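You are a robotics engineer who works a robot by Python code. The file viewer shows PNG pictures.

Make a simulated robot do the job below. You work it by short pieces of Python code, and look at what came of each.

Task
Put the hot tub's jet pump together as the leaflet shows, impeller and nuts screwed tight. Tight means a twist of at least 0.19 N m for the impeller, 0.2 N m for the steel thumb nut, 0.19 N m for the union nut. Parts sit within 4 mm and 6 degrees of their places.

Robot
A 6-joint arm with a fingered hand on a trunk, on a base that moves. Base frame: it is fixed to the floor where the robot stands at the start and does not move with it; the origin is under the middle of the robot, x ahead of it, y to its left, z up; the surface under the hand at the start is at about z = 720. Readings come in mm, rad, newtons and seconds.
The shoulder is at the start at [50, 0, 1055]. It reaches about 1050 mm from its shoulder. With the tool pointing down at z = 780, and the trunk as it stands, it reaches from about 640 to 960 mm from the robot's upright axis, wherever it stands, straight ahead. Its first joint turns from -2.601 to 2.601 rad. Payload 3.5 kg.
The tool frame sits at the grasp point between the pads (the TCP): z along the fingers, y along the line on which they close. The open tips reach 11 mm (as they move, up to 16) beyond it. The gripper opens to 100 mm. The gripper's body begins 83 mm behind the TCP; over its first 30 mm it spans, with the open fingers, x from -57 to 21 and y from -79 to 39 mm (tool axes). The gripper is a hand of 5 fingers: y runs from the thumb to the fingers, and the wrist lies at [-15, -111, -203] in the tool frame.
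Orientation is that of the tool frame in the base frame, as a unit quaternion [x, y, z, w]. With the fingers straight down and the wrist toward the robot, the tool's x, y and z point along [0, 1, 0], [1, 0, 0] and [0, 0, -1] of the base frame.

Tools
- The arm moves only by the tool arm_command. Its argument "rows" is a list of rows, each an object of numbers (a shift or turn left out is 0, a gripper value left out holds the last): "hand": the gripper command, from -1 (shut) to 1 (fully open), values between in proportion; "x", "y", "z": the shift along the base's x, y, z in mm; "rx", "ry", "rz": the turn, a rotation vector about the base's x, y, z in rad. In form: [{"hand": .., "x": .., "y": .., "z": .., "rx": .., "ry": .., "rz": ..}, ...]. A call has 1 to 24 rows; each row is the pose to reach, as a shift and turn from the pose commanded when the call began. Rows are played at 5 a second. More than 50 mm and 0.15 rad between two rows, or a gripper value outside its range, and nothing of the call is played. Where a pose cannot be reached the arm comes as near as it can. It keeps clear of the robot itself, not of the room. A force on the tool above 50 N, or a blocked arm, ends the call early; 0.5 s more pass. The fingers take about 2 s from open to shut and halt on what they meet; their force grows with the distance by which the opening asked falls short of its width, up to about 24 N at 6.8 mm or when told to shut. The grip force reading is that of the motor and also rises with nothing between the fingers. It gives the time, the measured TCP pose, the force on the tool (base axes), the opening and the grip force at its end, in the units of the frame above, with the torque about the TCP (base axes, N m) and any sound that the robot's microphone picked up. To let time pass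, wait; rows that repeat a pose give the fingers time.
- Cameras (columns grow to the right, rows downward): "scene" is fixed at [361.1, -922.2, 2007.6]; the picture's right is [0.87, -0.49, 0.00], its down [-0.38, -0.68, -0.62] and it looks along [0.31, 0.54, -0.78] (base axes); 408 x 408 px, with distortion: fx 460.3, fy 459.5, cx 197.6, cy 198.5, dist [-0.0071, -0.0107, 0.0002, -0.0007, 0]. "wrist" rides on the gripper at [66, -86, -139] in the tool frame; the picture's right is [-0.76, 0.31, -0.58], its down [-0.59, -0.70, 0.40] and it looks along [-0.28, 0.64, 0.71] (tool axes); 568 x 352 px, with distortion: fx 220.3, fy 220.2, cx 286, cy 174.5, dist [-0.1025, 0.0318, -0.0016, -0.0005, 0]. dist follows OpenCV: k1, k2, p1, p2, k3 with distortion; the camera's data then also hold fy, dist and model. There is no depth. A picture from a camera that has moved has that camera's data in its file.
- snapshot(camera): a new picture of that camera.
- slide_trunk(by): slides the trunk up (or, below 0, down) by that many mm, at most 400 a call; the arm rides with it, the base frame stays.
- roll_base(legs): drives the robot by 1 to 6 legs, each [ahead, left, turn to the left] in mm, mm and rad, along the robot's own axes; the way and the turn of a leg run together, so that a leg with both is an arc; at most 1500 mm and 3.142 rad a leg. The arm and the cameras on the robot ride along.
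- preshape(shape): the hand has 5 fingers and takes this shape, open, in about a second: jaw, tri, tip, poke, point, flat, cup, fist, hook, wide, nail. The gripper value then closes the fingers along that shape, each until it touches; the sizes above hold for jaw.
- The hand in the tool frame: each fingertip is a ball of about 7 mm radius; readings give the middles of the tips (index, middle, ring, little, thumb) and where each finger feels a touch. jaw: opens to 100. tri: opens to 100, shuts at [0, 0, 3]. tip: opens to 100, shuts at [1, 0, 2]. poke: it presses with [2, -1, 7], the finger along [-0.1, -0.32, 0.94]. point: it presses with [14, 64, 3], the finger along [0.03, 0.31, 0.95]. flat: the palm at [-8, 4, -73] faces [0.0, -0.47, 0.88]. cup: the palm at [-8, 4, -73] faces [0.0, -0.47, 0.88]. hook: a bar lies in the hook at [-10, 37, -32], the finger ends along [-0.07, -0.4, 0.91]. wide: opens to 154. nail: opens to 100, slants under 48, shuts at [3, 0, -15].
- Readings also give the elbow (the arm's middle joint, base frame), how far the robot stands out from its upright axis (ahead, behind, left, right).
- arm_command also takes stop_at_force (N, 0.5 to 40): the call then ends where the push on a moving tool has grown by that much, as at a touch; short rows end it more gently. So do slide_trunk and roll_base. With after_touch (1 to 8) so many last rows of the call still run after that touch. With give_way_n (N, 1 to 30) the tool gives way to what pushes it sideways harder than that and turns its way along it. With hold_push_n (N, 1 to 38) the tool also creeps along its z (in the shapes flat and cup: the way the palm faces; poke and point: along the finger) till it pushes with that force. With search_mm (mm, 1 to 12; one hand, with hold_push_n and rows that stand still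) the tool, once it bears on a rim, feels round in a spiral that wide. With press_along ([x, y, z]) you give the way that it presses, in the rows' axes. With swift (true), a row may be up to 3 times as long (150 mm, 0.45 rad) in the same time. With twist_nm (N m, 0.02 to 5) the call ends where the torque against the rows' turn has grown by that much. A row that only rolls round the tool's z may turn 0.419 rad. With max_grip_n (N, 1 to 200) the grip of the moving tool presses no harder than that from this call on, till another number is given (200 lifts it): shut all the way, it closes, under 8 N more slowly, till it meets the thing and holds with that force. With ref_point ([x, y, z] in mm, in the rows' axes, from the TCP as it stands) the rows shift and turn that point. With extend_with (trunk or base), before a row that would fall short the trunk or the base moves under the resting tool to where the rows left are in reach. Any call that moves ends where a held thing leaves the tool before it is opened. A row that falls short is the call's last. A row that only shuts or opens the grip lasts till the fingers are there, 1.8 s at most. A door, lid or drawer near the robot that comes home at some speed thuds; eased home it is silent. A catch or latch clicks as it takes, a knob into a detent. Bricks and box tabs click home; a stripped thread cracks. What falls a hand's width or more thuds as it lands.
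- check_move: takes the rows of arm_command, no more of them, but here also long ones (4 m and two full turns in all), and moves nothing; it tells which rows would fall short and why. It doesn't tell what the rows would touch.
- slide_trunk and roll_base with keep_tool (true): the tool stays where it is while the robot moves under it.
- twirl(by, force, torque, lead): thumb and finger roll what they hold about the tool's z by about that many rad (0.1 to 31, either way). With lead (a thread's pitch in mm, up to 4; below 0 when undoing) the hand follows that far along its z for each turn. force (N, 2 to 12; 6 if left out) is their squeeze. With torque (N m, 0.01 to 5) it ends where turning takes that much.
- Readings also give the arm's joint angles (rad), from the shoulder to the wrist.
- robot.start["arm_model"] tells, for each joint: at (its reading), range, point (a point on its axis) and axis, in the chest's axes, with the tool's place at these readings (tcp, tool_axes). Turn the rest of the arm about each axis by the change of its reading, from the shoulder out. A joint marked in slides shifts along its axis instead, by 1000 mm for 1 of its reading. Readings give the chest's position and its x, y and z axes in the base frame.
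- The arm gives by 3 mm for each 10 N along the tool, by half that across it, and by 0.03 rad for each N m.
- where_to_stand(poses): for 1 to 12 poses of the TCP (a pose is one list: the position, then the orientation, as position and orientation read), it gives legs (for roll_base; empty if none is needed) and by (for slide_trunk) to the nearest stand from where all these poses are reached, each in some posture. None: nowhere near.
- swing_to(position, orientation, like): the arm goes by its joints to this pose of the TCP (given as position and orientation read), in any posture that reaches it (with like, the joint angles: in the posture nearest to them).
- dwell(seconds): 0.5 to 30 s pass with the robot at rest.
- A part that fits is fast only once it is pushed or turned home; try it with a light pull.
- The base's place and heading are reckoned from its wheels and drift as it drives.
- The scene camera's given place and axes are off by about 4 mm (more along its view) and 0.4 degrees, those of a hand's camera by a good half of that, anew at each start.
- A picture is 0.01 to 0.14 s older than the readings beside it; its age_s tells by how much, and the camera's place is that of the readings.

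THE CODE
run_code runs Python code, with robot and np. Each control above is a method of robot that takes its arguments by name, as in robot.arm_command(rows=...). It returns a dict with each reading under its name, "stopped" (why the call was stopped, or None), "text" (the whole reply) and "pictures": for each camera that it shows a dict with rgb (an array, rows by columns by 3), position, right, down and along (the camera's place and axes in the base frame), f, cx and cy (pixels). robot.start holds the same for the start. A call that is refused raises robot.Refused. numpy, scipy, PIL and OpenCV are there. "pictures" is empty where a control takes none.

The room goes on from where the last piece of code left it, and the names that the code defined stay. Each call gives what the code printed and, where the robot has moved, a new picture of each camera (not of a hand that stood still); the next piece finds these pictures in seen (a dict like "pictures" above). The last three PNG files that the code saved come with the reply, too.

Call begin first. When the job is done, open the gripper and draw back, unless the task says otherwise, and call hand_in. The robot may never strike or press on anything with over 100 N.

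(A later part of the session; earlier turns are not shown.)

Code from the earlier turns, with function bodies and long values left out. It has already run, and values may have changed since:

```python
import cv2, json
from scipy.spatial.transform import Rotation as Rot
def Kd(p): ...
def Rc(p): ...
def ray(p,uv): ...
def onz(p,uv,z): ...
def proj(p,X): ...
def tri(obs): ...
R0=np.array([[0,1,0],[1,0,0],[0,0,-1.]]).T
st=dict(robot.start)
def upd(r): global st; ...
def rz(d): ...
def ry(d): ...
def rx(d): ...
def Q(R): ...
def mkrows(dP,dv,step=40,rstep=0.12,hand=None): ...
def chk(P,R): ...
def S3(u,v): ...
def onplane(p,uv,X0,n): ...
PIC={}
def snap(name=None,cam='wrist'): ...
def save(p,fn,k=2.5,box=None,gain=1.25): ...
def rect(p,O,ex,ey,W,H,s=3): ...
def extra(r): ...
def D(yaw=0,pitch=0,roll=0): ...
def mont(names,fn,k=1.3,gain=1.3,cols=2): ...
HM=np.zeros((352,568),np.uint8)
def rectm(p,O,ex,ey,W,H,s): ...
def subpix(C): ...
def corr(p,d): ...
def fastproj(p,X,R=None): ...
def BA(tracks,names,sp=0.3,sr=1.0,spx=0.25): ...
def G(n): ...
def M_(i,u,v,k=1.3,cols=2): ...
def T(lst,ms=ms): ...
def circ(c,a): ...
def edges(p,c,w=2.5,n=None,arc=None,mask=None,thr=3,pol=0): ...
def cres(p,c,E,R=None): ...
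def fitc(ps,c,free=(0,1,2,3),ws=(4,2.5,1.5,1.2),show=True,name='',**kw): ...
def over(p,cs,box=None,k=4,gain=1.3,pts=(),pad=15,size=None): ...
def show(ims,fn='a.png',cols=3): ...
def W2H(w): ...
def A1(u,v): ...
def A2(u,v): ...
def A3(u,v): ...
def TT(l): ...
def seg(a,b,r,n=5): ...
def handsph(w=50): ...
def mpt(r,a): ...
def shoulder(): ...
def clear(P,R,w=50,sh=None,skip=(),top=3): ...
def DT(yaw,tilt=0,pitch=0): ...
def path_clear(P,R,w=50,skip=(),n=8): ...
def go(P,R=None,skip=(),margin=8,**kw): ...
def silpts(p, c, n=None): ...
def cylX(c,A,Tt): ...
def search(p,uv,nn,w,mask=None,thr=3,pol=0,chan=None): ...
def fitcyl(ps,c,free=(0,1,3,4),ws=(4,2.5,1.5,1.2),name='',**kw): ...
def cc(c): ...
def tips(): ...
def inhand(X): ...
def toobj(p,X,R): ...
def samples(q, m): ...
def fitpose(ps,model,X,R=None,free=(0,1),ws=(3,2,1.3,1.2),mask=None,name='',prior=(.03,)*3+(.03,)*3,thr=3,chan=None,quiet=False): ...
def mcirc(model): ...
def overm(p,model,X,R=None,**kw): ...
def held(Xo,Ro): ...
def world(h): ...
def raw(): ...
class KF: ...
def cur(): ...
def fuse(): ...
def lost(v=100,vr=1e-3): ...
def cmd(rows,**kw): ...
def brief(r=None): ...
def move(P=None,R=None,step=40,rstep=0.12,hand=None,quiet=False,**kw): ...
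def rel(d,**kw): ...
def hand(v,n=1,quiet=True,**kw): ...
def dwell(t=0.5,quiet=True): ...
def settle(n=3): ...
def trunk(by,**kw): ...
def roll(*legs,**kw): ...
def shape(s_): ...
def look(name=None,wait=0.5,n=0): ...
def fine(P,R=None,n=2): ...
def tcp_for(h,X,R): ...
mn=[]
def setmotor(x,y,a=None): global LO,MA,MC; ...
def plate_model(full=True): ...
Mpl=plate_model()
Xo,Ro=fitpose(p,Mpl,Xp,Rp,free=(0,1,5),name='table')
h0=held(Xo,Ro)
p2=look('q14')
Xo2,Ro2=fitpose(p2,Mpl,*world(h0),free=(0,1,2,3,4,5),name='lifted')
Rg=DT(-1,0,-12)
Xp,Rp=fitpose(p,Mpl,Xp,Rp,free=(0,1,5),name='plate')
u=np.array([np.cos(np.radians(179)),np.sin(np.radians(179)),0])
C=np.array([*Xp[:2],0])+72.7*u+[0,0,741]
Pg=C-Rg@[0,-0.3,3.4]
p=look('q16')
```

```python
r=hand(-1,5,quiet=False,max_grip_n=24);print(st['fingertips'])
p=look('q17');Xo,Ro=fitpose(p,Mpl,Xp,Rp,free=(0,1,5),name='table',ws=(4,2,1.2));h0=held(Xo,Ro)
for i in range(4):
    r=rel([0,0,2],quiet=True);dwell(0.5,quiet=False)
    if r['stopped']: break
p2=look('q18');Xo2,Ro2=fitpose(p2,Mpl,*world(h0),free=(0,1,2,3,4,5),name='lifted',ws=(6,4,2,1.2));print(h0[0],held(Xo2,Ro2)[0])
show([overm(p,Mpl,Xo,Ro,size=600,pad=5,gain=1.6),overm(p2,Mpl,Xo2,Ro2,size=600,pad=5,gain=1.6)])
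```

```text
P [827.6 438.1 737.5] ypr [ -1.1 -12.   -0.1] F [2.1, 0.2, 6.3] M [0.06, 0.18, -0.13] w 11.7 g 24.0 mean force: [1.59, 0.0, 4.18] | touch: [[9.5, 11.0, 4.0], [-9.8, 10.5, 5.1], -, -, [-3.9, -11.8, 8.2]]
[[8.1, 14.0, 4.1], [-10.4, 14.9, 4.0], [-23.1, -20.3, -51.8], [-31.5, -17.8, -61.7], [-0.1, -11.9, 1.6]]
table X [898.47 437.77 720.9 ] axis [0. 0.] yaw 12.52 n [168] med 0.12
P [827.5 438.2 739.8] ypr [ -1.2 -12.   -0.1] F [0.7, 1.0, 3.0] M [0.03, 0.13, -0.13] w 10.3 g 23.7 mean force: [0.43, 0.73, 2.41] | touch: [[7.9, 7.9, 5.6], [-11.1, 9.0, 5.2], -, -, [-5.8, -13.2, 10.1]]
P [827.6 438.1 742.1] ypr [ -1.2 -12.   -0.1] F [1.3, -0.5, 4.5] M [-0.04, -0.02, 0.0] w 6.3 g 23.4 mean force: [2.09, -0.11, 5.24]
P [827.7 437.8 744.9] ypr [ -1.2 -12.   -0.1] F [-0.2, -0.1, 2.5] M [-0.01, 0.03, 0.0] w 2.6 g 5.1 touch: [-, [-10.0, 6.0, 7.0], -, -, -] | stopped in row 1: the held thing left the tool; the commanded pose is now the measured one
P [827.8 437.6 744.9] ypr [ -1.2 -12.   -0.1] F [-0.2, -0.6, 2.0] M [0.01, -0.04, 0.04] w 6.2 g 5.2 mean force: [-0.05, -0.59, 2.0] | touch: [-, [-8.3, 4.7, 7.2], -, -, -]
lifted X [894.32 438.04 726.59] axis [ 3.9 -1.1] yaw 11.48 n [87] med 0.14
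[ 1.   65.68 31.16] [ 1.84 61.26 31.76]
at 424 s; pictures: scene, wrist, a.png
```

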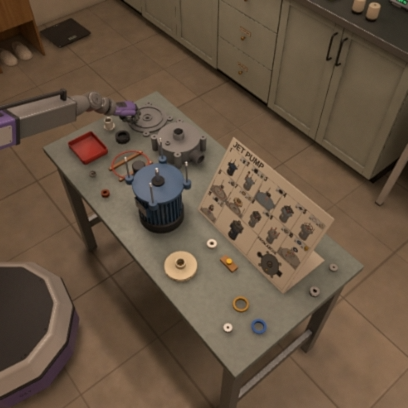

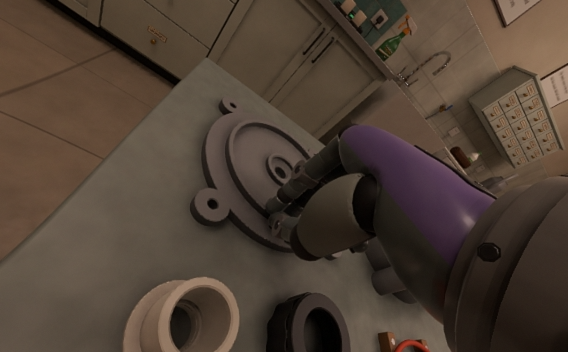

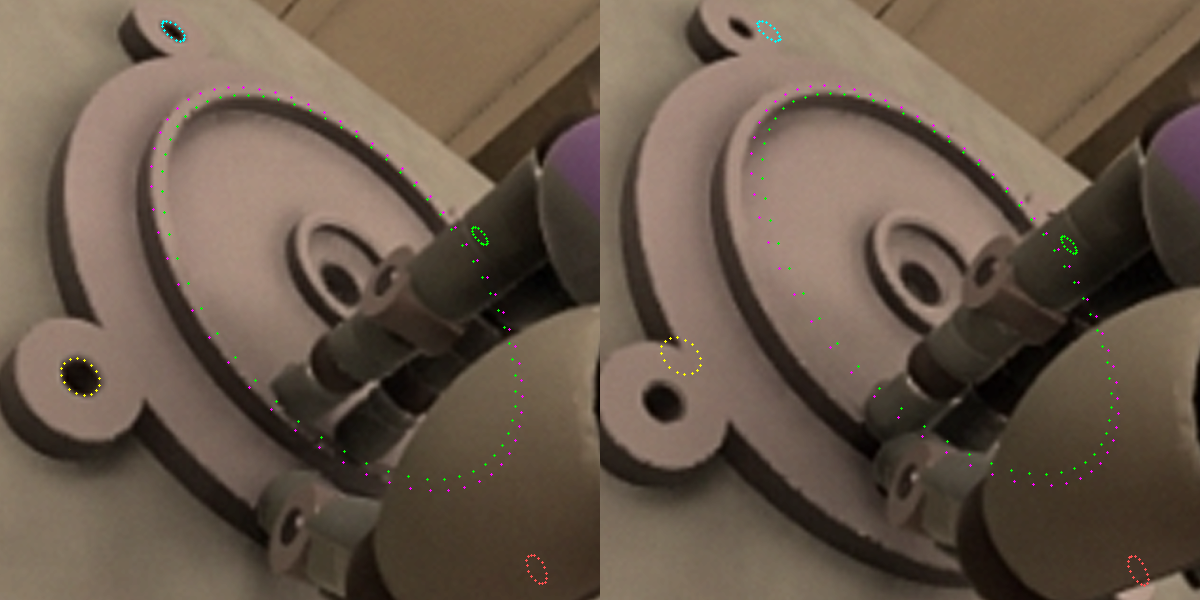

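```python
hand(W2H(30),2,max_grip_n=200);rel([0,0,45],step=15)
shape('tip');hand(W2H(70),2);r=hand(W2H(84),5);print(r['gripper_width'],r['fingertips'])
Rg=D(-1)
go([852,437,775],Rg,skip=('plate','table'));p=look('q19',n=2)
Xp,Rp=fitpose(p,Mpl[:2],[897,438,720.6],Rp,free=(0,1),ws=(6,4,2),name='plate')
Xp,Rp=fitpose(p,Mpl,Xp,Rp,free=(0,1,5),name='plate')
print(st['gripper_width'],st['fingertips'])
T_=tips()
show([overm(p,Mpl,Xp,Rp,size=600,pad=15,gain=1.6),over(p,[[*T_[0],7],[*T_[4],8]],(230,130,350,320),k=3.2,gain=1.8)])
```

```text
P [828.1 437.6 789.4] ypr [ -1.2 -12.   -0.1] F [-0.3, 0.4, 0.6] M [-0.01, -0.01, 0.02] w 31.0 g 0.1 
84.1 [[-0.2, 47.9, 2.1], [-9.0, -11.4, -31.8], [-23.1, -16.1, -41.1], [-33.1, -16.2, -49.5], [0.1, -49.9, 2.5]]
P [851.9 437.  774.9] ypr [-1. -0.  0.] F [-0.7, -0.5, 0.2] M [0.01, 0.02, 0.02] w 84.2 g 0.1 
plate X [896.3  441.26 720.6 ] axis [0. 0.] yaw 12.24 n [154] med 0.17
plate X [896.3  441.24 720.6 ] axis [0. 0.] yaw 12.11 n [156] med 0.16
84.2 [[-0.2, 47.9, 2.1], [-9.0, -11.4, -31.8], [-23.1, -16.1, -41.1], [-33.1, -16.2, -49.5], [0.1, -49.9, 2.5]]
at 435 s; pictures: scene, wrist, a.png
```

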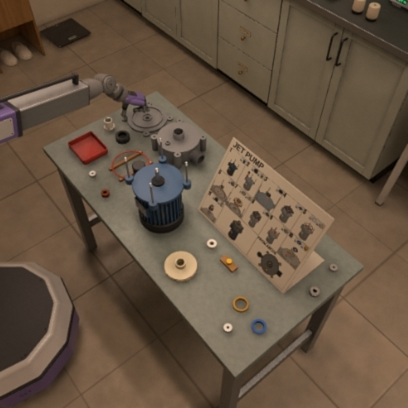

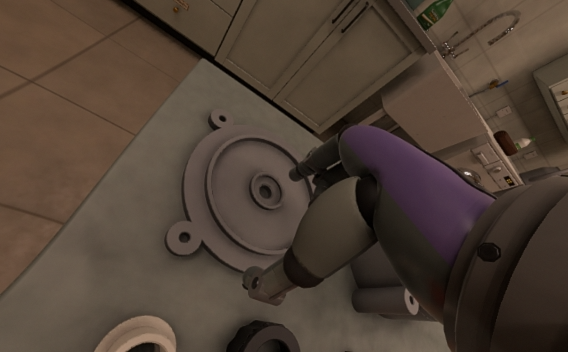

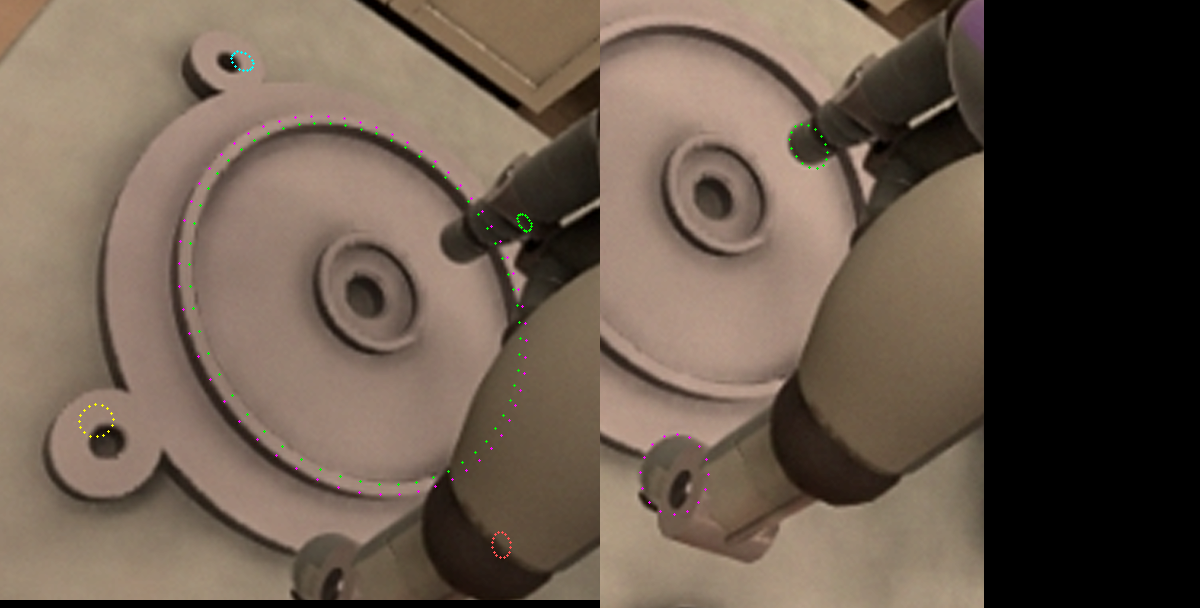

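```python
Xp,Rp=fitpose(p,Mpl,Xp,rz(16),free=(0,1,5),name='plate')
Rg=D(3)
Pg=np.array([*Xp[:2],746])-Rg@[-0.1,48,2.1]
move(Pg+[0,0,10],Rg,step=15);p=look('q20',n=1);Xp,Rp=fitpose(p,Mpl,Xp,Rp,free=(0,1,5),name='plate');print(st['fingertips'])
Pg=np.array([*Xp[:2],742])-Rg@[-0.1,48,2.1]
move(Pg,Rg,step=5,stop_at_force=3)
r=rel([0,0,-18],step=1,stop_at_force=3);dwell(0.5,quiet=False);print(tips()[[0,4]])
p=look('q21');show([overm(p,Mpl,Xp,Rp,size=600,pad=15,gain=1.6),over(p,[],(230,130,350,320),k=3.2,gain=1.8)])
```

```text
plate X [896.31 441.3  720.6 ] axis [0. 0.] yaw 15.68 n [186] med 0.17
P [848.2 438.8 758. ] ypr [ 3. -0. -0.] F [-0.1, 0.4, 0.5] M [0.01, 0.0, 0.02] w 84.2 g 0.1 
plate X [896.62 440.91 720.6 ] axis [0. 0.] yaw 15.96 n [167] med 0.17
[[-0.2, 47.9, 2.1], [-9.0, -11.4, -31.8], [-23.1, -16.1, -41.1], [-33.1, -16.2, -49.5], [0.1, -49.9, 2.5]]
P [848.7 438.6 744. ] ypr [ 3. -0. -0.] F [0.1, 0.0, 0.1] M [-0.01, -0.01, -0.01] w 84.2 g 0.0 
P [848.9 438.5 737.5] ypr [ 3.  -0.1 -0. ] F [-0.1, -0.5, 1.9] M [0.03, -0.1, -0.06] w 91.6 g 0.1 touch: [[3.5, 56.3, 6.1], -, -, -, -] | stopped in row 11: force
P [849.  438.4 737.5] ypr [ 3.  -0.1 -0. ] F [0.1, -0.4, 2.3] M [0.02, -0.11, -0.04] w 84.3 g 0.1 mean force: [-0.09, -0.47, 2.34] | touch: [[4.0, 54.8, 6.2], -, -, -, -]
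[[897.8  441.74 734.78]
 [799.17 435.89 734.92]]
at 443 s; pictures: scene, wrist, a.png
```

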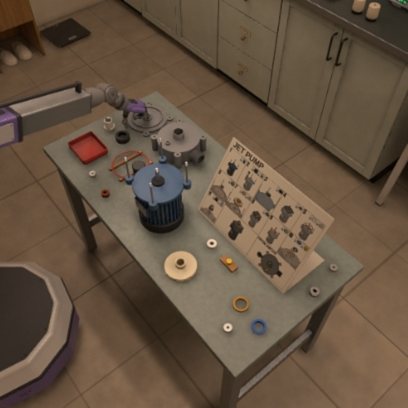

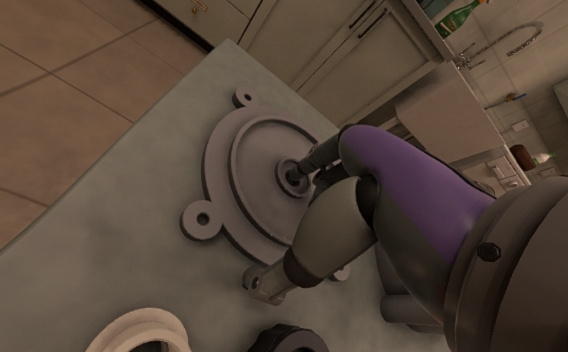

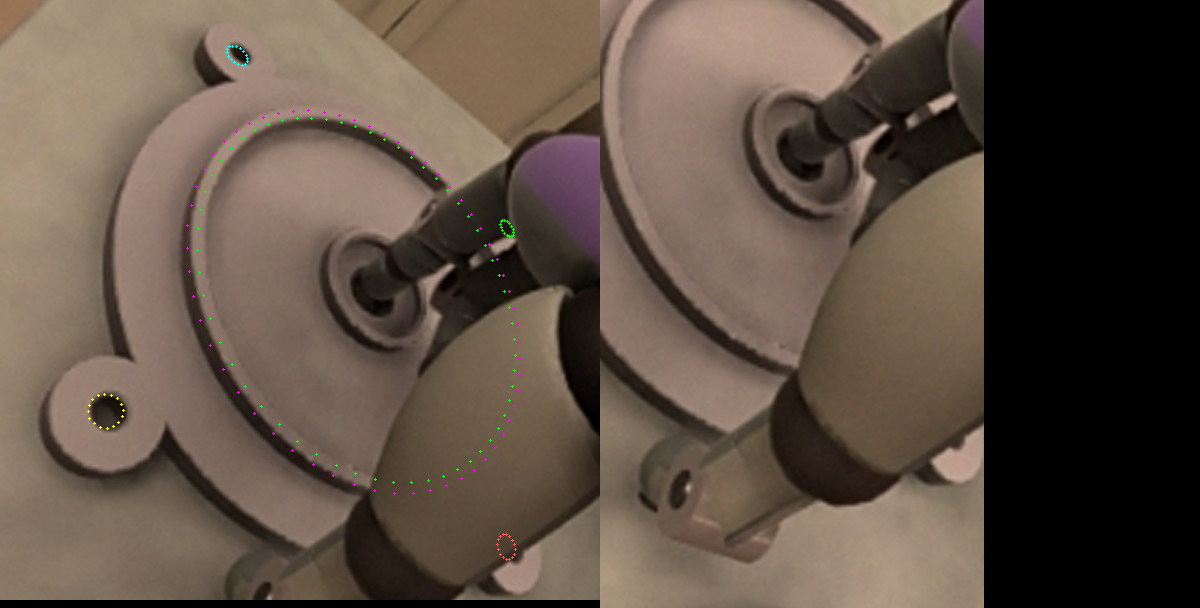

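```python
rel([0,0,3],quiet=True);rel(Rg@[-0.3,-2.2,0],quiet=True);dwell()
r=rel([0,0,-14],step=1,stop_at_force=3.5);dwell(0.5,quiet=False);print(tips()[[0,4]],st['fingertips'][0])
p=look('q22');show([over(p,[],(230,130,350,320),k=3.2,gain=1.8)])
```

```text
P [847.3 438.2 730.6] ypr [ 3.  -0.1 -0.1] F [0.1, 0.3, 2.0] M [0.03, 0.07, 0.04] w 83.5 g 0.1 touch: [[-2.2, 49.9, 5.2], -, -, -, [4.5, -54.1, 11.8]] | stopped in row 11: force
P [847.4 438.  730.6] ypr [ 3.  -0.1 -0.1] F [-0.1, -1.1, 1.2] M [0.01, 0.05, -0.01] w 88.4 g 0.0 mean force: [0.57, -0.2, 1.2] | touch: [-, -, -, -, [3.9, -53.8, 10.9]]
[[894.54 441.88 729.1 ]
 [797.53 435.55 728.  ]] [1.4, 47.3, 1.6]
at 449 s; pictures: scene, wrist, a.png
```

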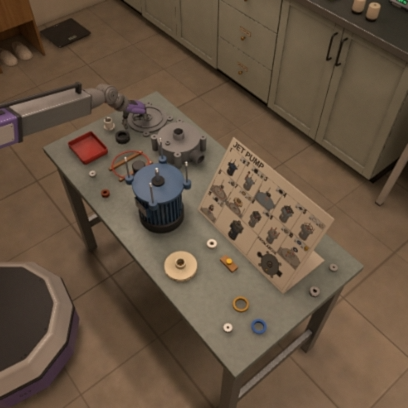

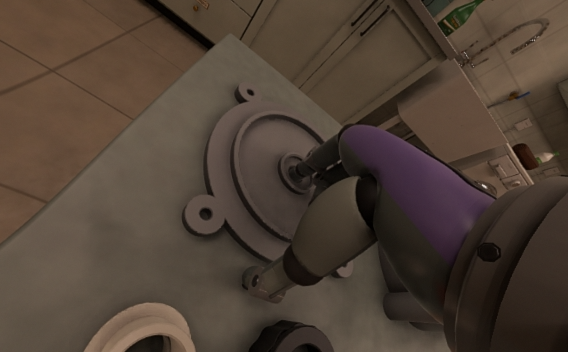

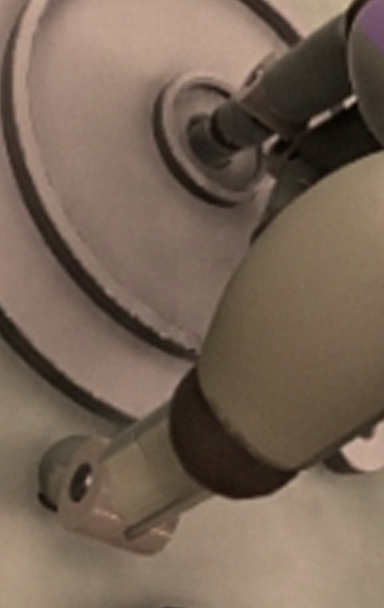

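```python
P,R=cur();piv=tips()[4];R2=D(3,1.1);move(piv+R2@R.T@(P-piv),R2,rstep=0.006,stop_at_force=3);dwell(0.5,quiet=False)
r=hand(-1,5,quiet=False,max_grip_n=12);print(st['fingertips'])
p=look('q23');Xo,Ro=fitpose(p,Mpl,Xp-[4,0,0],Rp,free=(0,1,5),name='table',ws=(5,3,2,1.2));h0=held(Xo,Ro)
for i in range(3):
    r=rel([0,0,2],quiet=True);dwell(0.5,quiet=False)
    if r['stopped']: break
p2=look('q24');Xo2,Ro2=fitpose(p2,Mpl,*world(h0),free=(0,1,2,3,4,5),name='lifted',ws=(6,4,2,1.2));print(h0[0],held(Xo2,Ro2)[0])
show([overm(p,Mpl,Xo,Ro,size=600,pad=5,gain=1.6),overm(p2,Mpl,Xo2,Ro2,size=600,pad=5,gain=1.6)])
```

```text
P [847.2 438.  730.1] ypr [ 3.   1.1 -0. ] F [0.4, -0.4, -0.2] M [-0.01, 0.05, -0.06] w 88.8 g 0.0 touch: [[4.7, 47.3, 0.5], -, -, -, -]
P [847.1 437.9 730.1] ypr [ 3.   1.1 -0. ] F [-0.8, 0.0, 0.8] M [-0.03, 0.04, 0.0] w 89.9 g 0.1 mean force: [0.13, 0.01, 0.39] | touch: [[-0.2, 42.2, 1.5], -, -, -, [4.5, -54.7, 10.7]]
P [847.  437.9 730.4] ypr [ 3.   1.1 -0. ] F [0.0, -0.5, 3.0] M [0.0, -0.01, -0.03] w 74.3 g 12.1 mean force: [-0.83, -0.31, 2.01] | touch: [[0.4, 41.1, 2.1], -, -, -, [0.3, -33.1, 3.7]]
[[-0.2, 46.2, 2.2], [-8.5, -15.8, -46.0], [-23.4, -20.4, -53.0], [-31.9, -17.8, -60.9], [0.5, -37.6, 3.1]]
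table X [895.89 440.33 720.6 ] axis [0. 0.] yaw 16.05 n [176] med 0.22
P [846.8 437.9 732.2] ypr [ 3.   1.1 -0. ] F [-0.2, 0.1, -0.4] M [0.01, -0.04, -0.05] w 73.8 g 11.9 mean force: [-0.72, -0.5, -0.58] | touch: [[0.9, 40.9, 2.3], -, -, -, [-0.3, -32.1, 2.9]]
P [846.7 437.8 734.1] ypr [ 3.   1.1 -0. ] F [-0.4, -0.2, -1.9] M [0.0, -0.04, -0.02] w 73.9 g 12.2 mean force: [-0.19, 0.02, -1.54] | touch: [[0.6, 40.7, 2.7], -, -, -, [0.2, -32.2, 3.3]]
P [846.7 437.8 736. ] ypr [ 3.   1.1 -0. ] F [-1.2, 0.2, -2.6] M [-0.02, 0.04, 0.0] w 73.6 g 12.2 mean force: [-0.19, -0.21, -2.36] | touch: [[0.4, 40.8, 3.6], -, -, -, [0.3, -32.4, 2.7]]
lifted X [894.88 440.87 724.84] axis [1.7 0.6] yaw 16.1 n [176] med 0.15
[-0.12 49.15  8.82] [ 0.52 48.52 10.16]
at 458 s; pictures: scene, wrist, a.png
```

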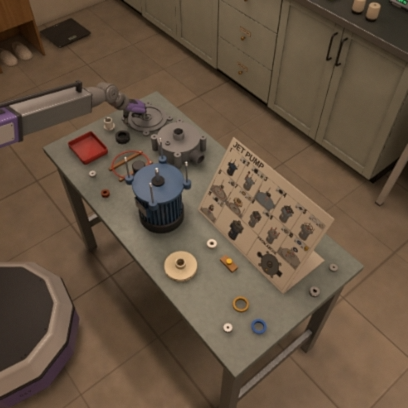

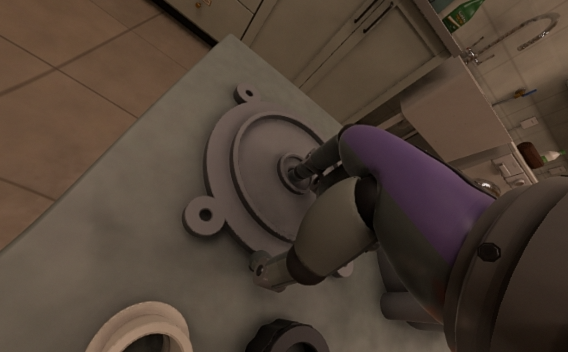

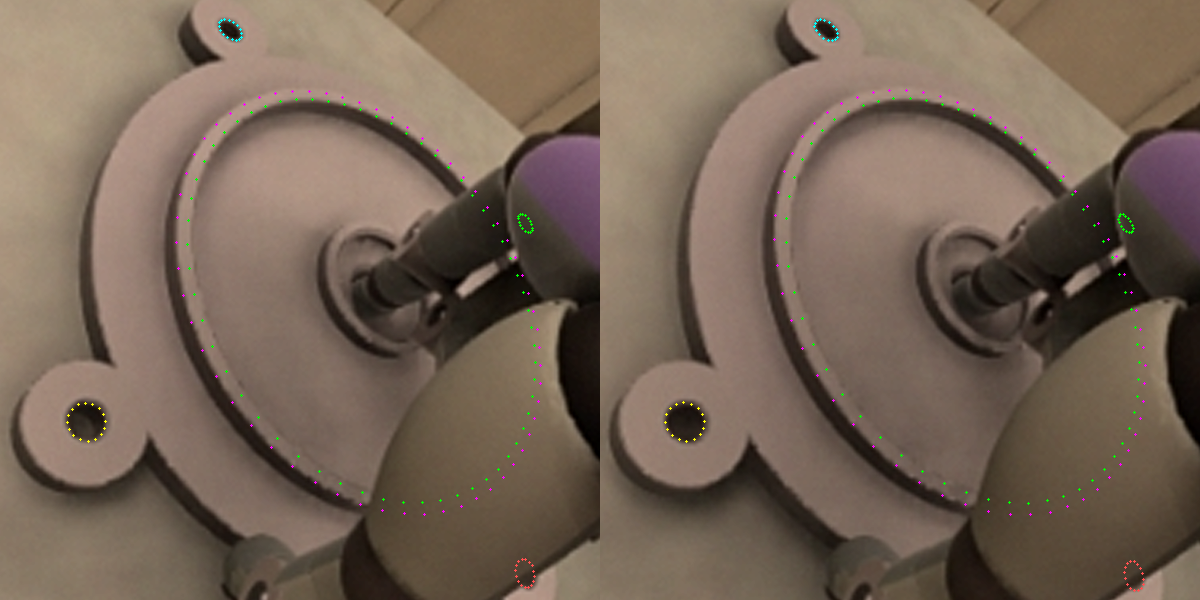

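```python
h0=held(Xo2,Ro2)
rel([0,0,5],step=2.5)
for t in(0.5,6,10):
    dwell(t,quiet=False);p=look('q25',0);Xo,Ro=fitpose(p,Mpl,*world(h0),free=(0,1,2,3,4,5),name='lifted');h0=held(Xo,Ro);print(h0[0],st['fingertips'][0],st['fingertips'][4])
show([overm(p,Mpl,Xo,Ro,size=600,pad=5,gain=1.6)])
```

```text
P [846.7 437.8 740.9] ypr [ 3.   1.1 -0. ] F [-0.4, 0.5, -2.1] M [0.03, -0.18, 0.05] w 75.4 g 11.8 touch: [[0.4, 41.2, 6.3], -, -, -, [0.3, -32.2, 3.0]]
P [846.8 437.8 740.9] ypr [ 3.   1.1 -0. ] F [0.1, 0.4, -0.4] M [0.04, -0.18, 0.06] w 76.4 g 11.7 mean force: [-0.25, 0.41, -0.59] | touch: [[-0.4, 40.8, 5.9], -, -, -, [0.8, -31.7, 2.8]]
lifted X [896.54 440.75 728.54] axis [1.1 1.7] yaw 16.24 n [112] med 0.15
[ 0.37 50.06 11.41] [0.1, 44.9, 1.8] [0.2, -36.9, 2.8]
P [846.9 437.8 740.8] ypr [ 3.  1. -0.] F [0.3, 0.3, -0.2] M [-0.01, -0.17, 0.01] w 59.9 g 12.4 mean force: [-0.7, 0.35, -0.57] | touch: [[0.2, 41.1, 6.3], -, -, -, [0.0, -31.8, 2.8]]
lifted X [895.66 440.5  726.05] axis [3.4 0.9] yaw 16.24 n [177] med 0.12
[ 0.18 49.15 13.9 ] [0.1, 44.9, 1.8] [0.2, -36.9, 2.8]
P [846.8 437.8 741. ] ypr [ 3.  1. -0.] F [-0.8, 0.3, 4.9] M [0.0, -0.01, 0.0] w 42.3 g 5.3 mean force: [-0.75, 0.02, 3.59] | touch: [[0.1, 29.7, 7.0], -, -, -, [0.6, -18.8, 4.6]]
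lifted X [897.65 439.3  721.32] axis [1.9 1.6] yaw 17.68 n [51] med 0.13
[-1.13 51.18 18.79] [0.5, 32.4, 4.2] [1.4, -24.2, 2.6]
at 475 s; pictures: scene, wrist, a.png
```

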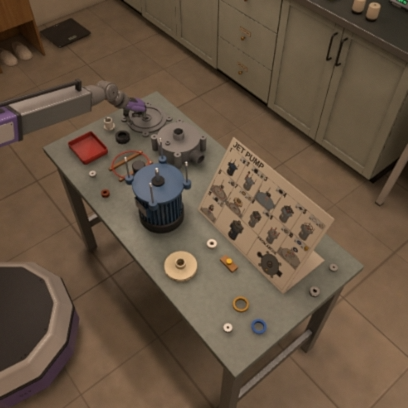

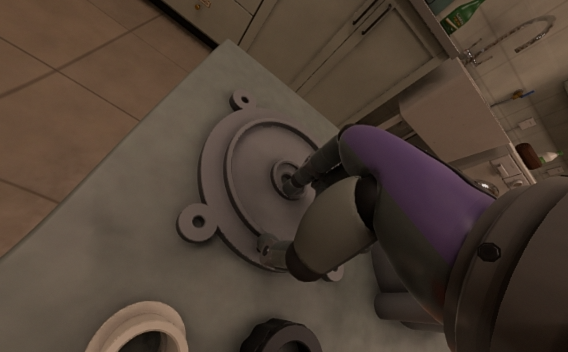

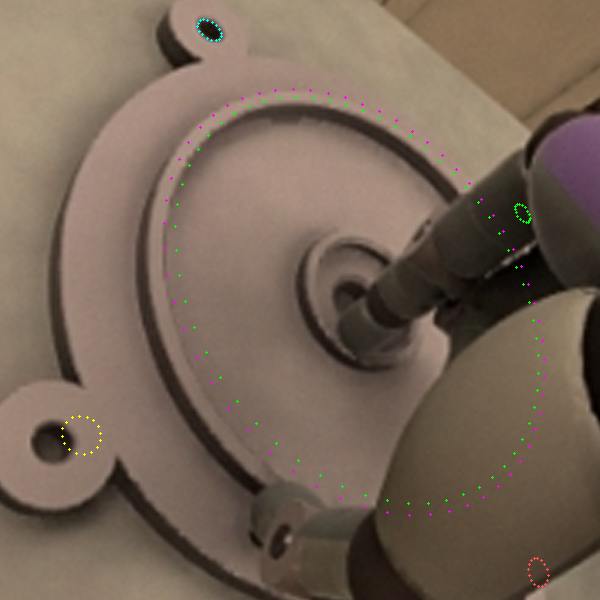

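```python
hand(W2H(52),2,max_grip_n=200);rel([0,0,40],step=10)
def toolcam(n):
    p=G(n);P,R=PIC[n]['tcp'];return toobj(p,P,R)
def sideview(n,x=1,y0=-80,y1=80,z0=-90,z1=20,s=4):
    q=toolcam(n);im=rect(q,np.array([x,y0,z0],float),np.array([0,1.,0]),np.array([0,0,1.]),y1-y0,z1-z0,s)
    im=np.clip(im*2.0,0,255).astype(np.uint8).copy()
    if 'tips' in PIC[n]:
        for i in(0,4):
            t=PIC[n]['tips'][i];cv2.circle(im,(int((t[1]-y0)*s),int((t[2]-z0)*s)),3,(0,255,0),-1)
    return im
show([sideview(n) for n in('q19','q24','q6','nail0','tip40','tip0')],cols=2)
```

```text
P [846.8 438.  782.5] ypr [ 3.  1. -0.] F [-1.5, 0.2, -0.5] M [-0.05, 0.02, -0.01] w 50.9 g 0.1
at 479 s; pictures: scene, wrist, a.png
```

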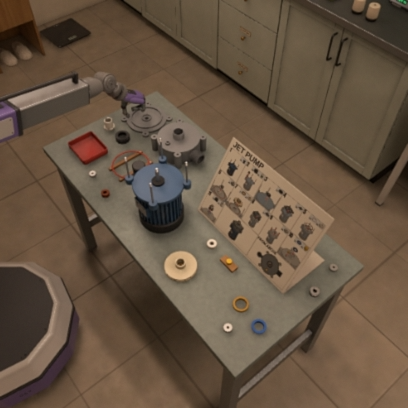

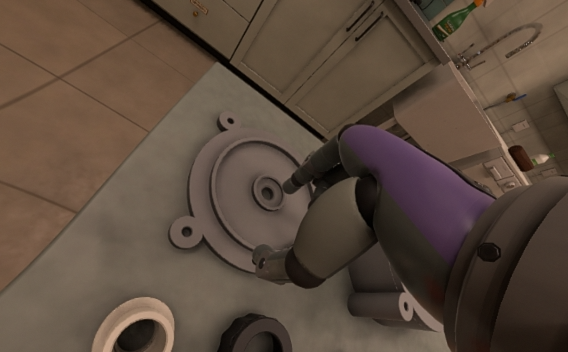

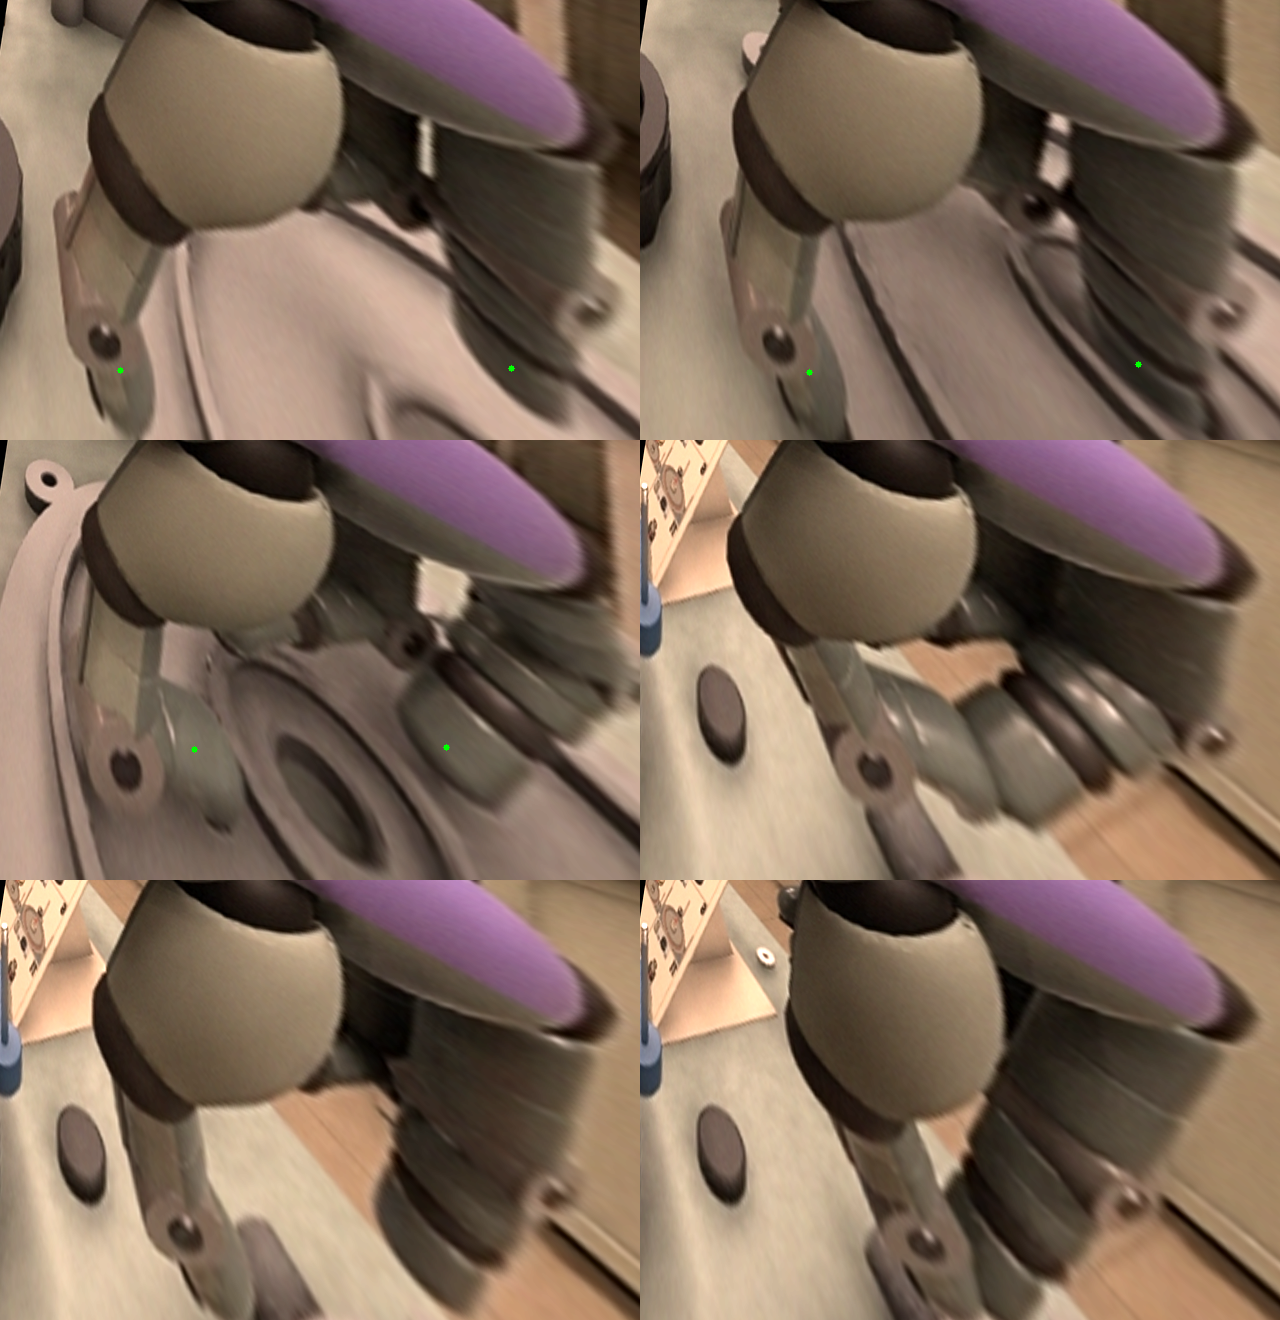

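```python
hand(W2H(84),5);print(st['gripper_width'],st['fingertips'])
def findplate(X0,y0):
    p=look('qq',n=2)
    X,R=fitpose(p,Mpl[:2],X0,rz(y0),free=(0,1),ws=(7,4,2),quiet=True)
    best=None
    for dy in(-6,-3,0,3,6):
        q=toobj(p,X,rz(y0+dy));sc_=0
        for m in Mpl[2:]:
            u,v=fastproj(q,np.array(m[1:4]))
            if 0<u<567 and 0<v<351 and not HM[int(v),int(u)]: sc_+=p['rgb'][int(round(v)),int(round(u))].sum()
        if best is None or sc_<best[0]: best=(sc_,dy)
    return (*fitpose(p,Mpl,X,rz(y0+best[1]),free=(0,1,5),name='plate'),p)
Xp,Rp,p=findplate([897,440,720.6],17)
yp=np.degrees(np.arctan2(Rp[1,0],Rp[0,0]))
Rg=D(yp-13,2.0);ft=np.array(st['fingertips'])
def idx_to(X,R): return np.array(X)-R@(ft[0]+[0,1.6,0])
move(idx_to([*Xp[:2],752],Rg),Rg,step=15);Xp,Rp,p=findplate(Xp,yp)
move(idx_to([*Xp[:2],740],Rg),Rg,step=5,stop_at_force=3)
r=rel([0,0,-16],step=1,stop_at_force=4);dwell(0.5,quiet=False);print(tips()[[0,4]],st['fingertips'][0])
show([overm(p,Mpl,Xp,Rp,size=500,pad=15,gain=1.6)])
```

```text
83.5 [[0.1, 48.0, 2.5], [-7.4, -12.4, -31.9], [-23.9, -17.6, -40.6], [-33.2, -15.3, -49.1], [-0.4, -49.7, 2.6]]
plate X [893.36 440.89 720.6 ] axis [0. 0.] yaw 15.85 n [184] med 0.2
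P [843.9 438.5 756.1] ypr [ 2.9  2.  -0. ] F [0.4, 0.2, 0.8] M [-0.03, 0.0, -0.01] w 83.5 g 0.0 
plate X [893.34 441.41 720.6 ] axis [0. 0.] yaw 15.79 n [159] med 0.17
P [843.8 438.8 744.3] ypr [ 2.9  2.  -0. ] F [0.1, -0.1, 0.4] M [0.07, -0.02, 0.03] w 83.5 g 0.1 
P [843.8 438.7 728.4] ypr [ 2.9  2.  -0. ] F [-0.1, 0.4, 2.8] M [0.05, -0.02, 0.03] w 84.1 g 0.0 touch: [[0.7, 51.0, 3.1], -, -, -, [4.6, -54.6, 11.4]]
P [843.8 438.7 728.6] ypr [ 2.9  2.  -0. ] F [-1.0, 0.0, 3.4] M [0.01, -0.05, 0.01] w 84.0 g 0.0 mean force: [-0.55, -0.25, 2.94] | touch: [[1.3, 50.9, 2.3], -, -, -, [3.9, -54.0, 10.8]]
[[891.57 441.19 724.39]
 [794.08 435.76 727.7 ]] [0.1, 48.0, 2.5]
at 492 s; pictures: scene, wrist, a.png
```

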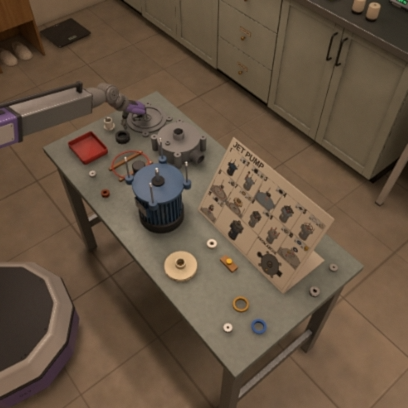

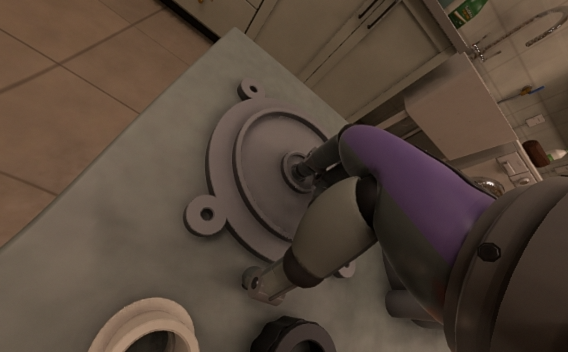

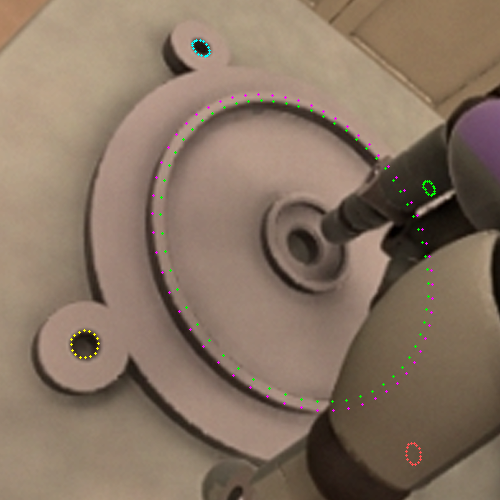

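```python
r=hand(-1,6,quiet=False,max_grip_n=20);print(st['fingertips'])
p=look('q23');Xo,Ro=fitpose(p,Mpl,Xp-[2,0,0],Rp,free=(0,1,5),name='table',ws=(5,3,2,1.2));h0=held(Xo,Ro);print(h0[0])
for i in range(4):
    r=rel([0,0,3],quiet=True);dwell(0.5,quiet=False)
    if r['stopped']: break
for t in(0.5,4,6):
    dwell(t,quiet=False);p=look('q25',0);Xo,Ro=fitpose(p,Mpl,*world(h0),free=(0,1,2,3,4,5),name='lifted',ws=(5,3,2,1.2));h0=held(Xo,Ro);print(h0[0],st['fingertips'][0],st['fingertips'][4])
show([overm(p,Mpl,Xo,Ro,size=600,pad=5,gain=1.6)])
```

```text
P [843.7 438.6 728.7] ypr [ 2.9  2.  -0. ] F [-0.9, -0.7, 2.3] M [0.0, 0.09, -0.03] w 78.9 g 0.0 mean force: [-1.33, -0.75, 3.22] | touch: [[3.0, 49.7, 1.8], -, -, -, [4.3, -46.1, 10.4]]
[[1.7, 48.9, 1.7], [-7.4, -12.4, -31.9], [-23.9, -17.6, -40.6], [-33.2, -15.3, -49.1], [0.5, -42.7, 2.2]]
table X [892.88 441.22 720.6 ] axis [0. 0.] yaw 15.9 n [177] med 0.18
[ 0.24 49.55  6.44]
P [843.8 438.4 731.7] ypr [ 2.9  2.  -0. ] F [-0.3, 0.8, -0.4] M [-0.02, -0.05, 0.07] w 69.6 g 20.5 mean force: [0.46, 0.07, -0.32] | touch: [[1.3, 39.1, 2.2], -, -, -, [-0.1, -34.4, 2.9]]
P [843.9 438.3 734.4] ypr [ 2.9  2.1 -0.1] F [-0.7, -0.3, -2.7] M [-0.03, 0.08, -0.05] w 71.5 g 20.2 mean force: [-0.36, -0.02, -2.8] | touch: [[1.1, 40.7, 1.4], -, -, -, [-0.4, -33.4, 2.5]]
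P [843.7 438.2 737.3] ypr [ 2.9  2.1 -0.1] F [0.2, -0.5, -3.2] M [0.02, 0.12, -0.04] w 71.5 g 20.4 mean force: [0.09, 0.23, -3.27] | touch: [[0.6, 39.7, 2.6], -, -, -, [-0.4, -33.6, 2.9]]
P [843.8 438.3 740.1] ypr [ 3.   2.2 -0.1] F [0.3, 0.9, -3.4] M [0.0, 0.16, 0.02] w 71.5 g 20.3 mean force: [0.18, 0.08, -2.87] | touch: [[1.5, 40.1, 2.7], -, -, -, [0.2, -33.4, 3.1]]
P [843.8 438.3 740.1] ypr [ 3.   2.2 -0.1] F [0.1, -0.2, -2.4] M [0.01, 0.17, 0.01] w 71.0 g 20.0 mean force: [-0.13, 0.05, -3.1] | touch: [[-1.0, 40.6, 3.2], -, -, -, [1.4, -34.1, 3.3]]
lifted X [891.18 439.91 729.3 ] axis [ 1.6 -0.1] yaw 14.24 n [174] med 0.11
[-0.78 47.74  8.96] [-0.7, 43.6, 1.9] [1.0, -39.4, 3.6]
P [843.8 438.3 740.1] ypr [ 3.   2.2 -0.1] F [0.1, -0.5, -3.6] M [0.0, 0.13, 0.0] w 71.7 g 20.1 mean force: [-0.29, 0.08, -3.08] | touch: [[0.3, 40.5, 2.7], -, -, -, [1.0, -33.4, 2.9]]
lifted X [890.92 441.36 729.11] axis [ 1.9 -0.2] yaw 15.69 n [173] med 0.11
[ 0.68 47.56  9.16] [0.7, 44.2, 3.7] [1.0, -39.4, 3.6]
P [843.8 438.3 740.1] ypr [ 3.   2.2 -0.1] F [-0.1, 0.1, -2.3] M [-0.01, 0.19, 0.01] w 70.7 g 20.4 mean force: [0.0, 0.02, -3.25] | touch: [[0.1, 40.7, 2.0], -, -, -, [1.3, -33.2, 3.6]]
lifted X [891.48 441.25 728.64] axis [ 1.9 -0.1] yaw 15.71 n [174] med 0.14
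[ 0.54 48.13  9.61] [-0.1, 43.7, 3.3] [0.2, -37.5, 3.2]
at 509 s; pictures: scene, wrist, a.png
```

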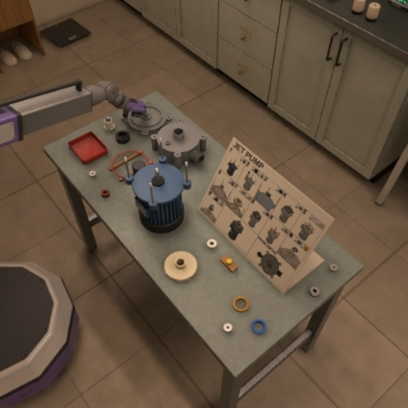

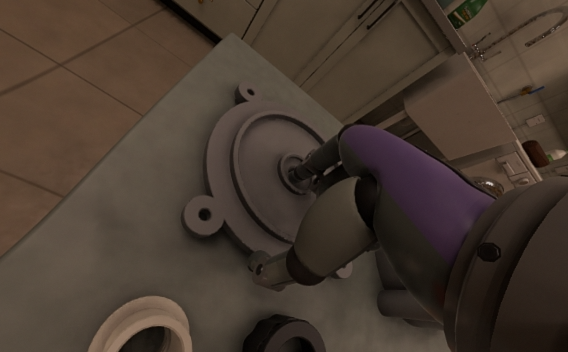

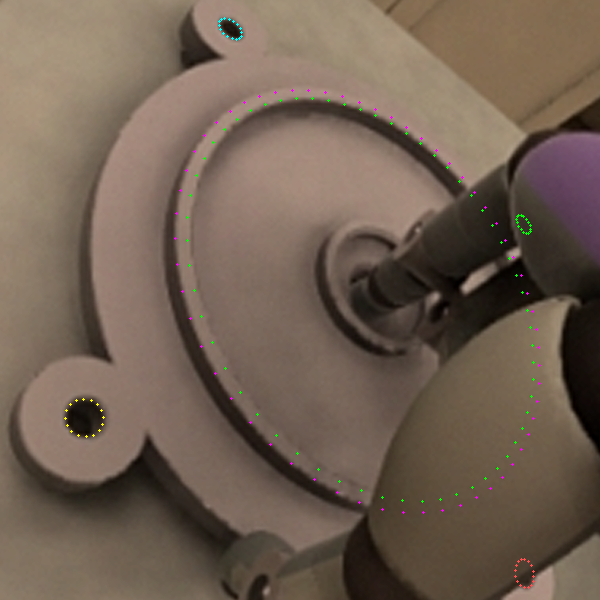

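```python
r=rel([0,0,-11],step=1.5,stop_at_force=5);dwell(0.5,quiet=False)
r=hand(W2H(79),3,quiet=False)
P,R=cur();move([P[0],P[1],729.0],D(2.9,2.4),step=0.7,stop_at_force=4);dwell(0.5,quiet=False);print(tips()[[0,4]])
for i in range(5):
    r=hand(-1,5,quiet=False,max_grip_n=22)
    if r['grip_force']>19: break
p=look('q23');Xo,Ro=fitpose(p,Mpl,[892,441,720.2],Rp,free=(0,1,5),name='table',ws=(5,3,2,1.2));h0=held(Xo,Ro);print(h0[0],st['fingertips'][0],st['fingertips'][4])
r=rel([0,0,14],step=2)
for t in(0.5,5,5):
    dwell(t,quiet=False);p=look('q25',0);Xo,Ro=fitpose(p,Mpl,*world(h0),free=(0,1,2,3,4,5),name='lifted',ws=(5,3,2,1.2));h0=held(Xo,Ro);print(h0[0],st['fingertips'][0],st['fingertips'][4])
```

```text
P [844.3 438.4 732.5] ypr [ 3.   2.2 -0.1] F [-0.4, 1.5, 1.5] M [0.03, -0.15, 0.02] w 70.8 g 19.5 touch: [[0.1, 40.5, 1.8], -, -, -, [1.1, -33.6, 2.6]] | stopped in row 8: force
P [844.6 438.4 732.6] ypr [ 3.   2.1 -0.1] F [-0.4, 1.1, 2.7] M [0.03, -0.13, 0.02] w 70.8 g 19.9 mean force: [-0.73, 0.62, 1.82] | touch: [[0.0, 40.2, 2.2], -, -, -, [1.2, -34.0, 3.0]]
P [844.6 438.5 732. ] ypr [ 3.   2.1 -0.1] F [-1.0, -0.4, 0.6] M [-0.02, -0.04, 0.0] w 78.4 g 0.0 mean force: [-0.18, 0.32, 0.91] | touch: [[-4.0, 52.3, 4.6], -, -, -, -]
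P [844.6 438.7 730.7] ypr [ 3.1  2.3 -0.1] F [0.2, 0.6, 2.1] M [0.01, -0.03, 0.01] w 76.0 g 9.3 touch: [[1.2, 40.3, 1.1], -, -, -, [1.2, -35.9, 5.3]] | stopped in row 5: force
P [844.6 438.7 730.8] ypr [ 3.   2.1 -0.1] F [0.1, 0.6, 1.7] M [0.02, 0.0, -0.02] w 76.0 g 0.5 mean force: [1.0, 0.54, 1.86] | touch: [[0.2, 43.2, 3.5], -, -, -, [4.1, -42.4, 10.2]]
[[891.15 441.54 726.85]
 [802.71 436.85 729.37]]
P [844.5 438.7 731. ] ypr [ 2.9  2.1 -0. ] F [-1.1, 1.6, 0.5] M [0.0, -0.09, 0.05] w 69.8 g 22.4 mean force: [-0.28, 0.63, 1.48] | touch: [[0.1, 39.2, 0.8], -, -, -, [-0.4, -33.6, 2.8]]
table X [893.15 441.1  720.2 ] axis [0. 0.] yaw 16.05 n [162] med 0.31
[-0.05 49.12  9.09] [0.4, 43.6, 2.9] [-1.6, -39.1, 3.1]
P [844.3 438.7 744.8] ypr [2.8 2.2 0. ] F [0.0, 0.0, -2.6] M [0.01, 0.13, 0.01] w 69.7 g 22.3 touch: [[-0.4, 40.1, 2.1], -, -, -, [-0.5, -33.5, 3.2]]
P [844.2 438.7 744.5] ypr [2.8 2.2 0. ] F [0.1, -0.4, -3.8] M [0.0, 0.15, -0.01] w 69.7 g 22.3 mean force: [-0.26, 0.17, -3.32] | touch: [[-1.1, 40.3, 1.5], -, -, -, [-0.1, -34.3, 2.1]]
lifted X [891.32 440.63 734.28] axis [1.7 0.2] yaw 15.11 n [176] med 0.12
[-0.35 47.53  8.39] [-0.9, 44.6, 3.5] [0.3, -38.2, 3.4]
P [844.1 438.7 744.3] ypr [2.7 2.3 0. ] F [-0.1, 0.9, -2.6] M [-0.06, 0.17, -0.01] w 69.7 g 21.8 mean force: [0.05, -0.03, -3.24] | touch: [[-0.9, 40.1, 1.6], -, -, -, [0.2, -34.7, 3.0]]
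lifted X [891.3  440.58 734.03] axis [1.7 0.2] yaw 15.08 n [172] med 0.11
[-0.37 47.57  8.43] [-0.9, 44.6, 3.5] [0.3, -38.2, 3.4]
P [844.1 438.7 744.3] ypr [2.7 2.3 0. ] F [-0.1, -1.0, -2.6] M [0.0, 0.16, -0.02] w 70.3 g 21.9 mean force: [-0.02, 0.11, -3.23] | touch: [[-0.4, 40.1, 2.6], -, -, -, [-1.0, -33.5, 2.9]]
lifted X [890.98 441.24 733.78] axis [1.8 0.3] yaw 15.8 n [170] med 0.11
[ 0.3  47.29  8.68] [0.4, 43.3, 2.8] [-1.3, -39.1, 3.1]
at 530 s; pictures: scene, wrist
```

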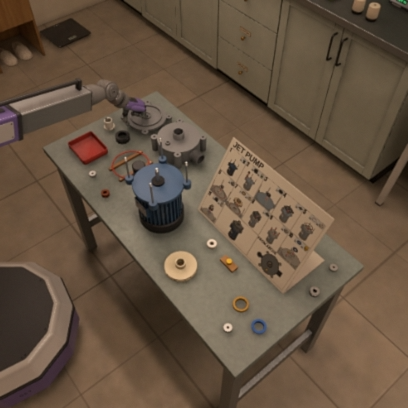

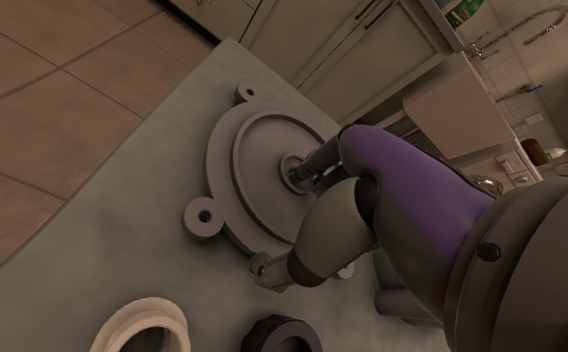

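```python
def studxy(i,r=93.3): a=np.radians(45+90*i);return r*np.cos(a),r*np.sin(a)
Mlug=[('c',*studxy(i),913.5,13.2,None,-1) for i in range(4)]
Mtip=[('c',*studxy(i),1004.5,1.9,None,0) for i in range(4)]
Mstud=[('cyl',*studxy(i),920,990,2.9,0) for i in range(4)]
Mdisc=[('c',0,0,900.5,84,None,0)]
Mmot=Mlug+Mtip+Mdisc
for n in mn+['s5','s9']:
    fitpose(G(n),Mmot,[719,-33,0],rz(8),free=(0,1,5),ws=(4,2.5,1.5,1.2),mask=HM,name=n)
def levelR(h,yaw): return rz(yaw)@h[1].T     # tool orientation that makes the held part level at that yaw
Rpl=levelR(h0,8.5);print(Rot.from_matrix(Rpl@R0.T).as_euler('ZYX',degrees=True))
for z in(1030,966): print(clear(tcp_for(h0,[715.7,-35.5,z],Rpl),Rpl,72,skip=('shaft',)))
print(chk(tcp_for(h0,[715.7,-35.5,1030],Rpl),Rpl)['text'][:100])
```

```text
n0 X [717.08 -35.04   0.  ] axis [0. 0.] yaw 8.67 n [322] med 0.16
n1 X [717.46 -34.92   0.  ] axis [0. 0.] yaw 8.74 n [215] med 0.24
n2 X [717.54 -35.04   0.  ] axis [0. 0.] yaw 8.79 n [298] med 0.16
n3 X [716.91 -34.35   0.  ] axis [0. 0.] yaw 9.13 n [279] med 0.24
s5 X [717.37 -35.54   0.  ] axis [0. 0.] yaw 8.95 n [232] med 0.33
s9 X [718.09 -35.28   0.  ] axis [0. 0.] yaw 8.92 n [234] med 0.35
[-4.54  0.43  0.24]
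([(59, 'stud1', 'hand'), (79, 'stud2', 'hand'), (88, 'stud0', 'hand')], 'L', 545, 'wr', 65)
([(29, 'stud2', 'hand'), (31, 'stud1', 'hand'), (72, 'motor', 'hand')], 'L', 538, 'wr', 58)
every row is in reach
fingertips at the last pose, as now bent (base frame): [[712.0, -36.0, 1036.0]
at 530 s; pictures: scene, wrist
```

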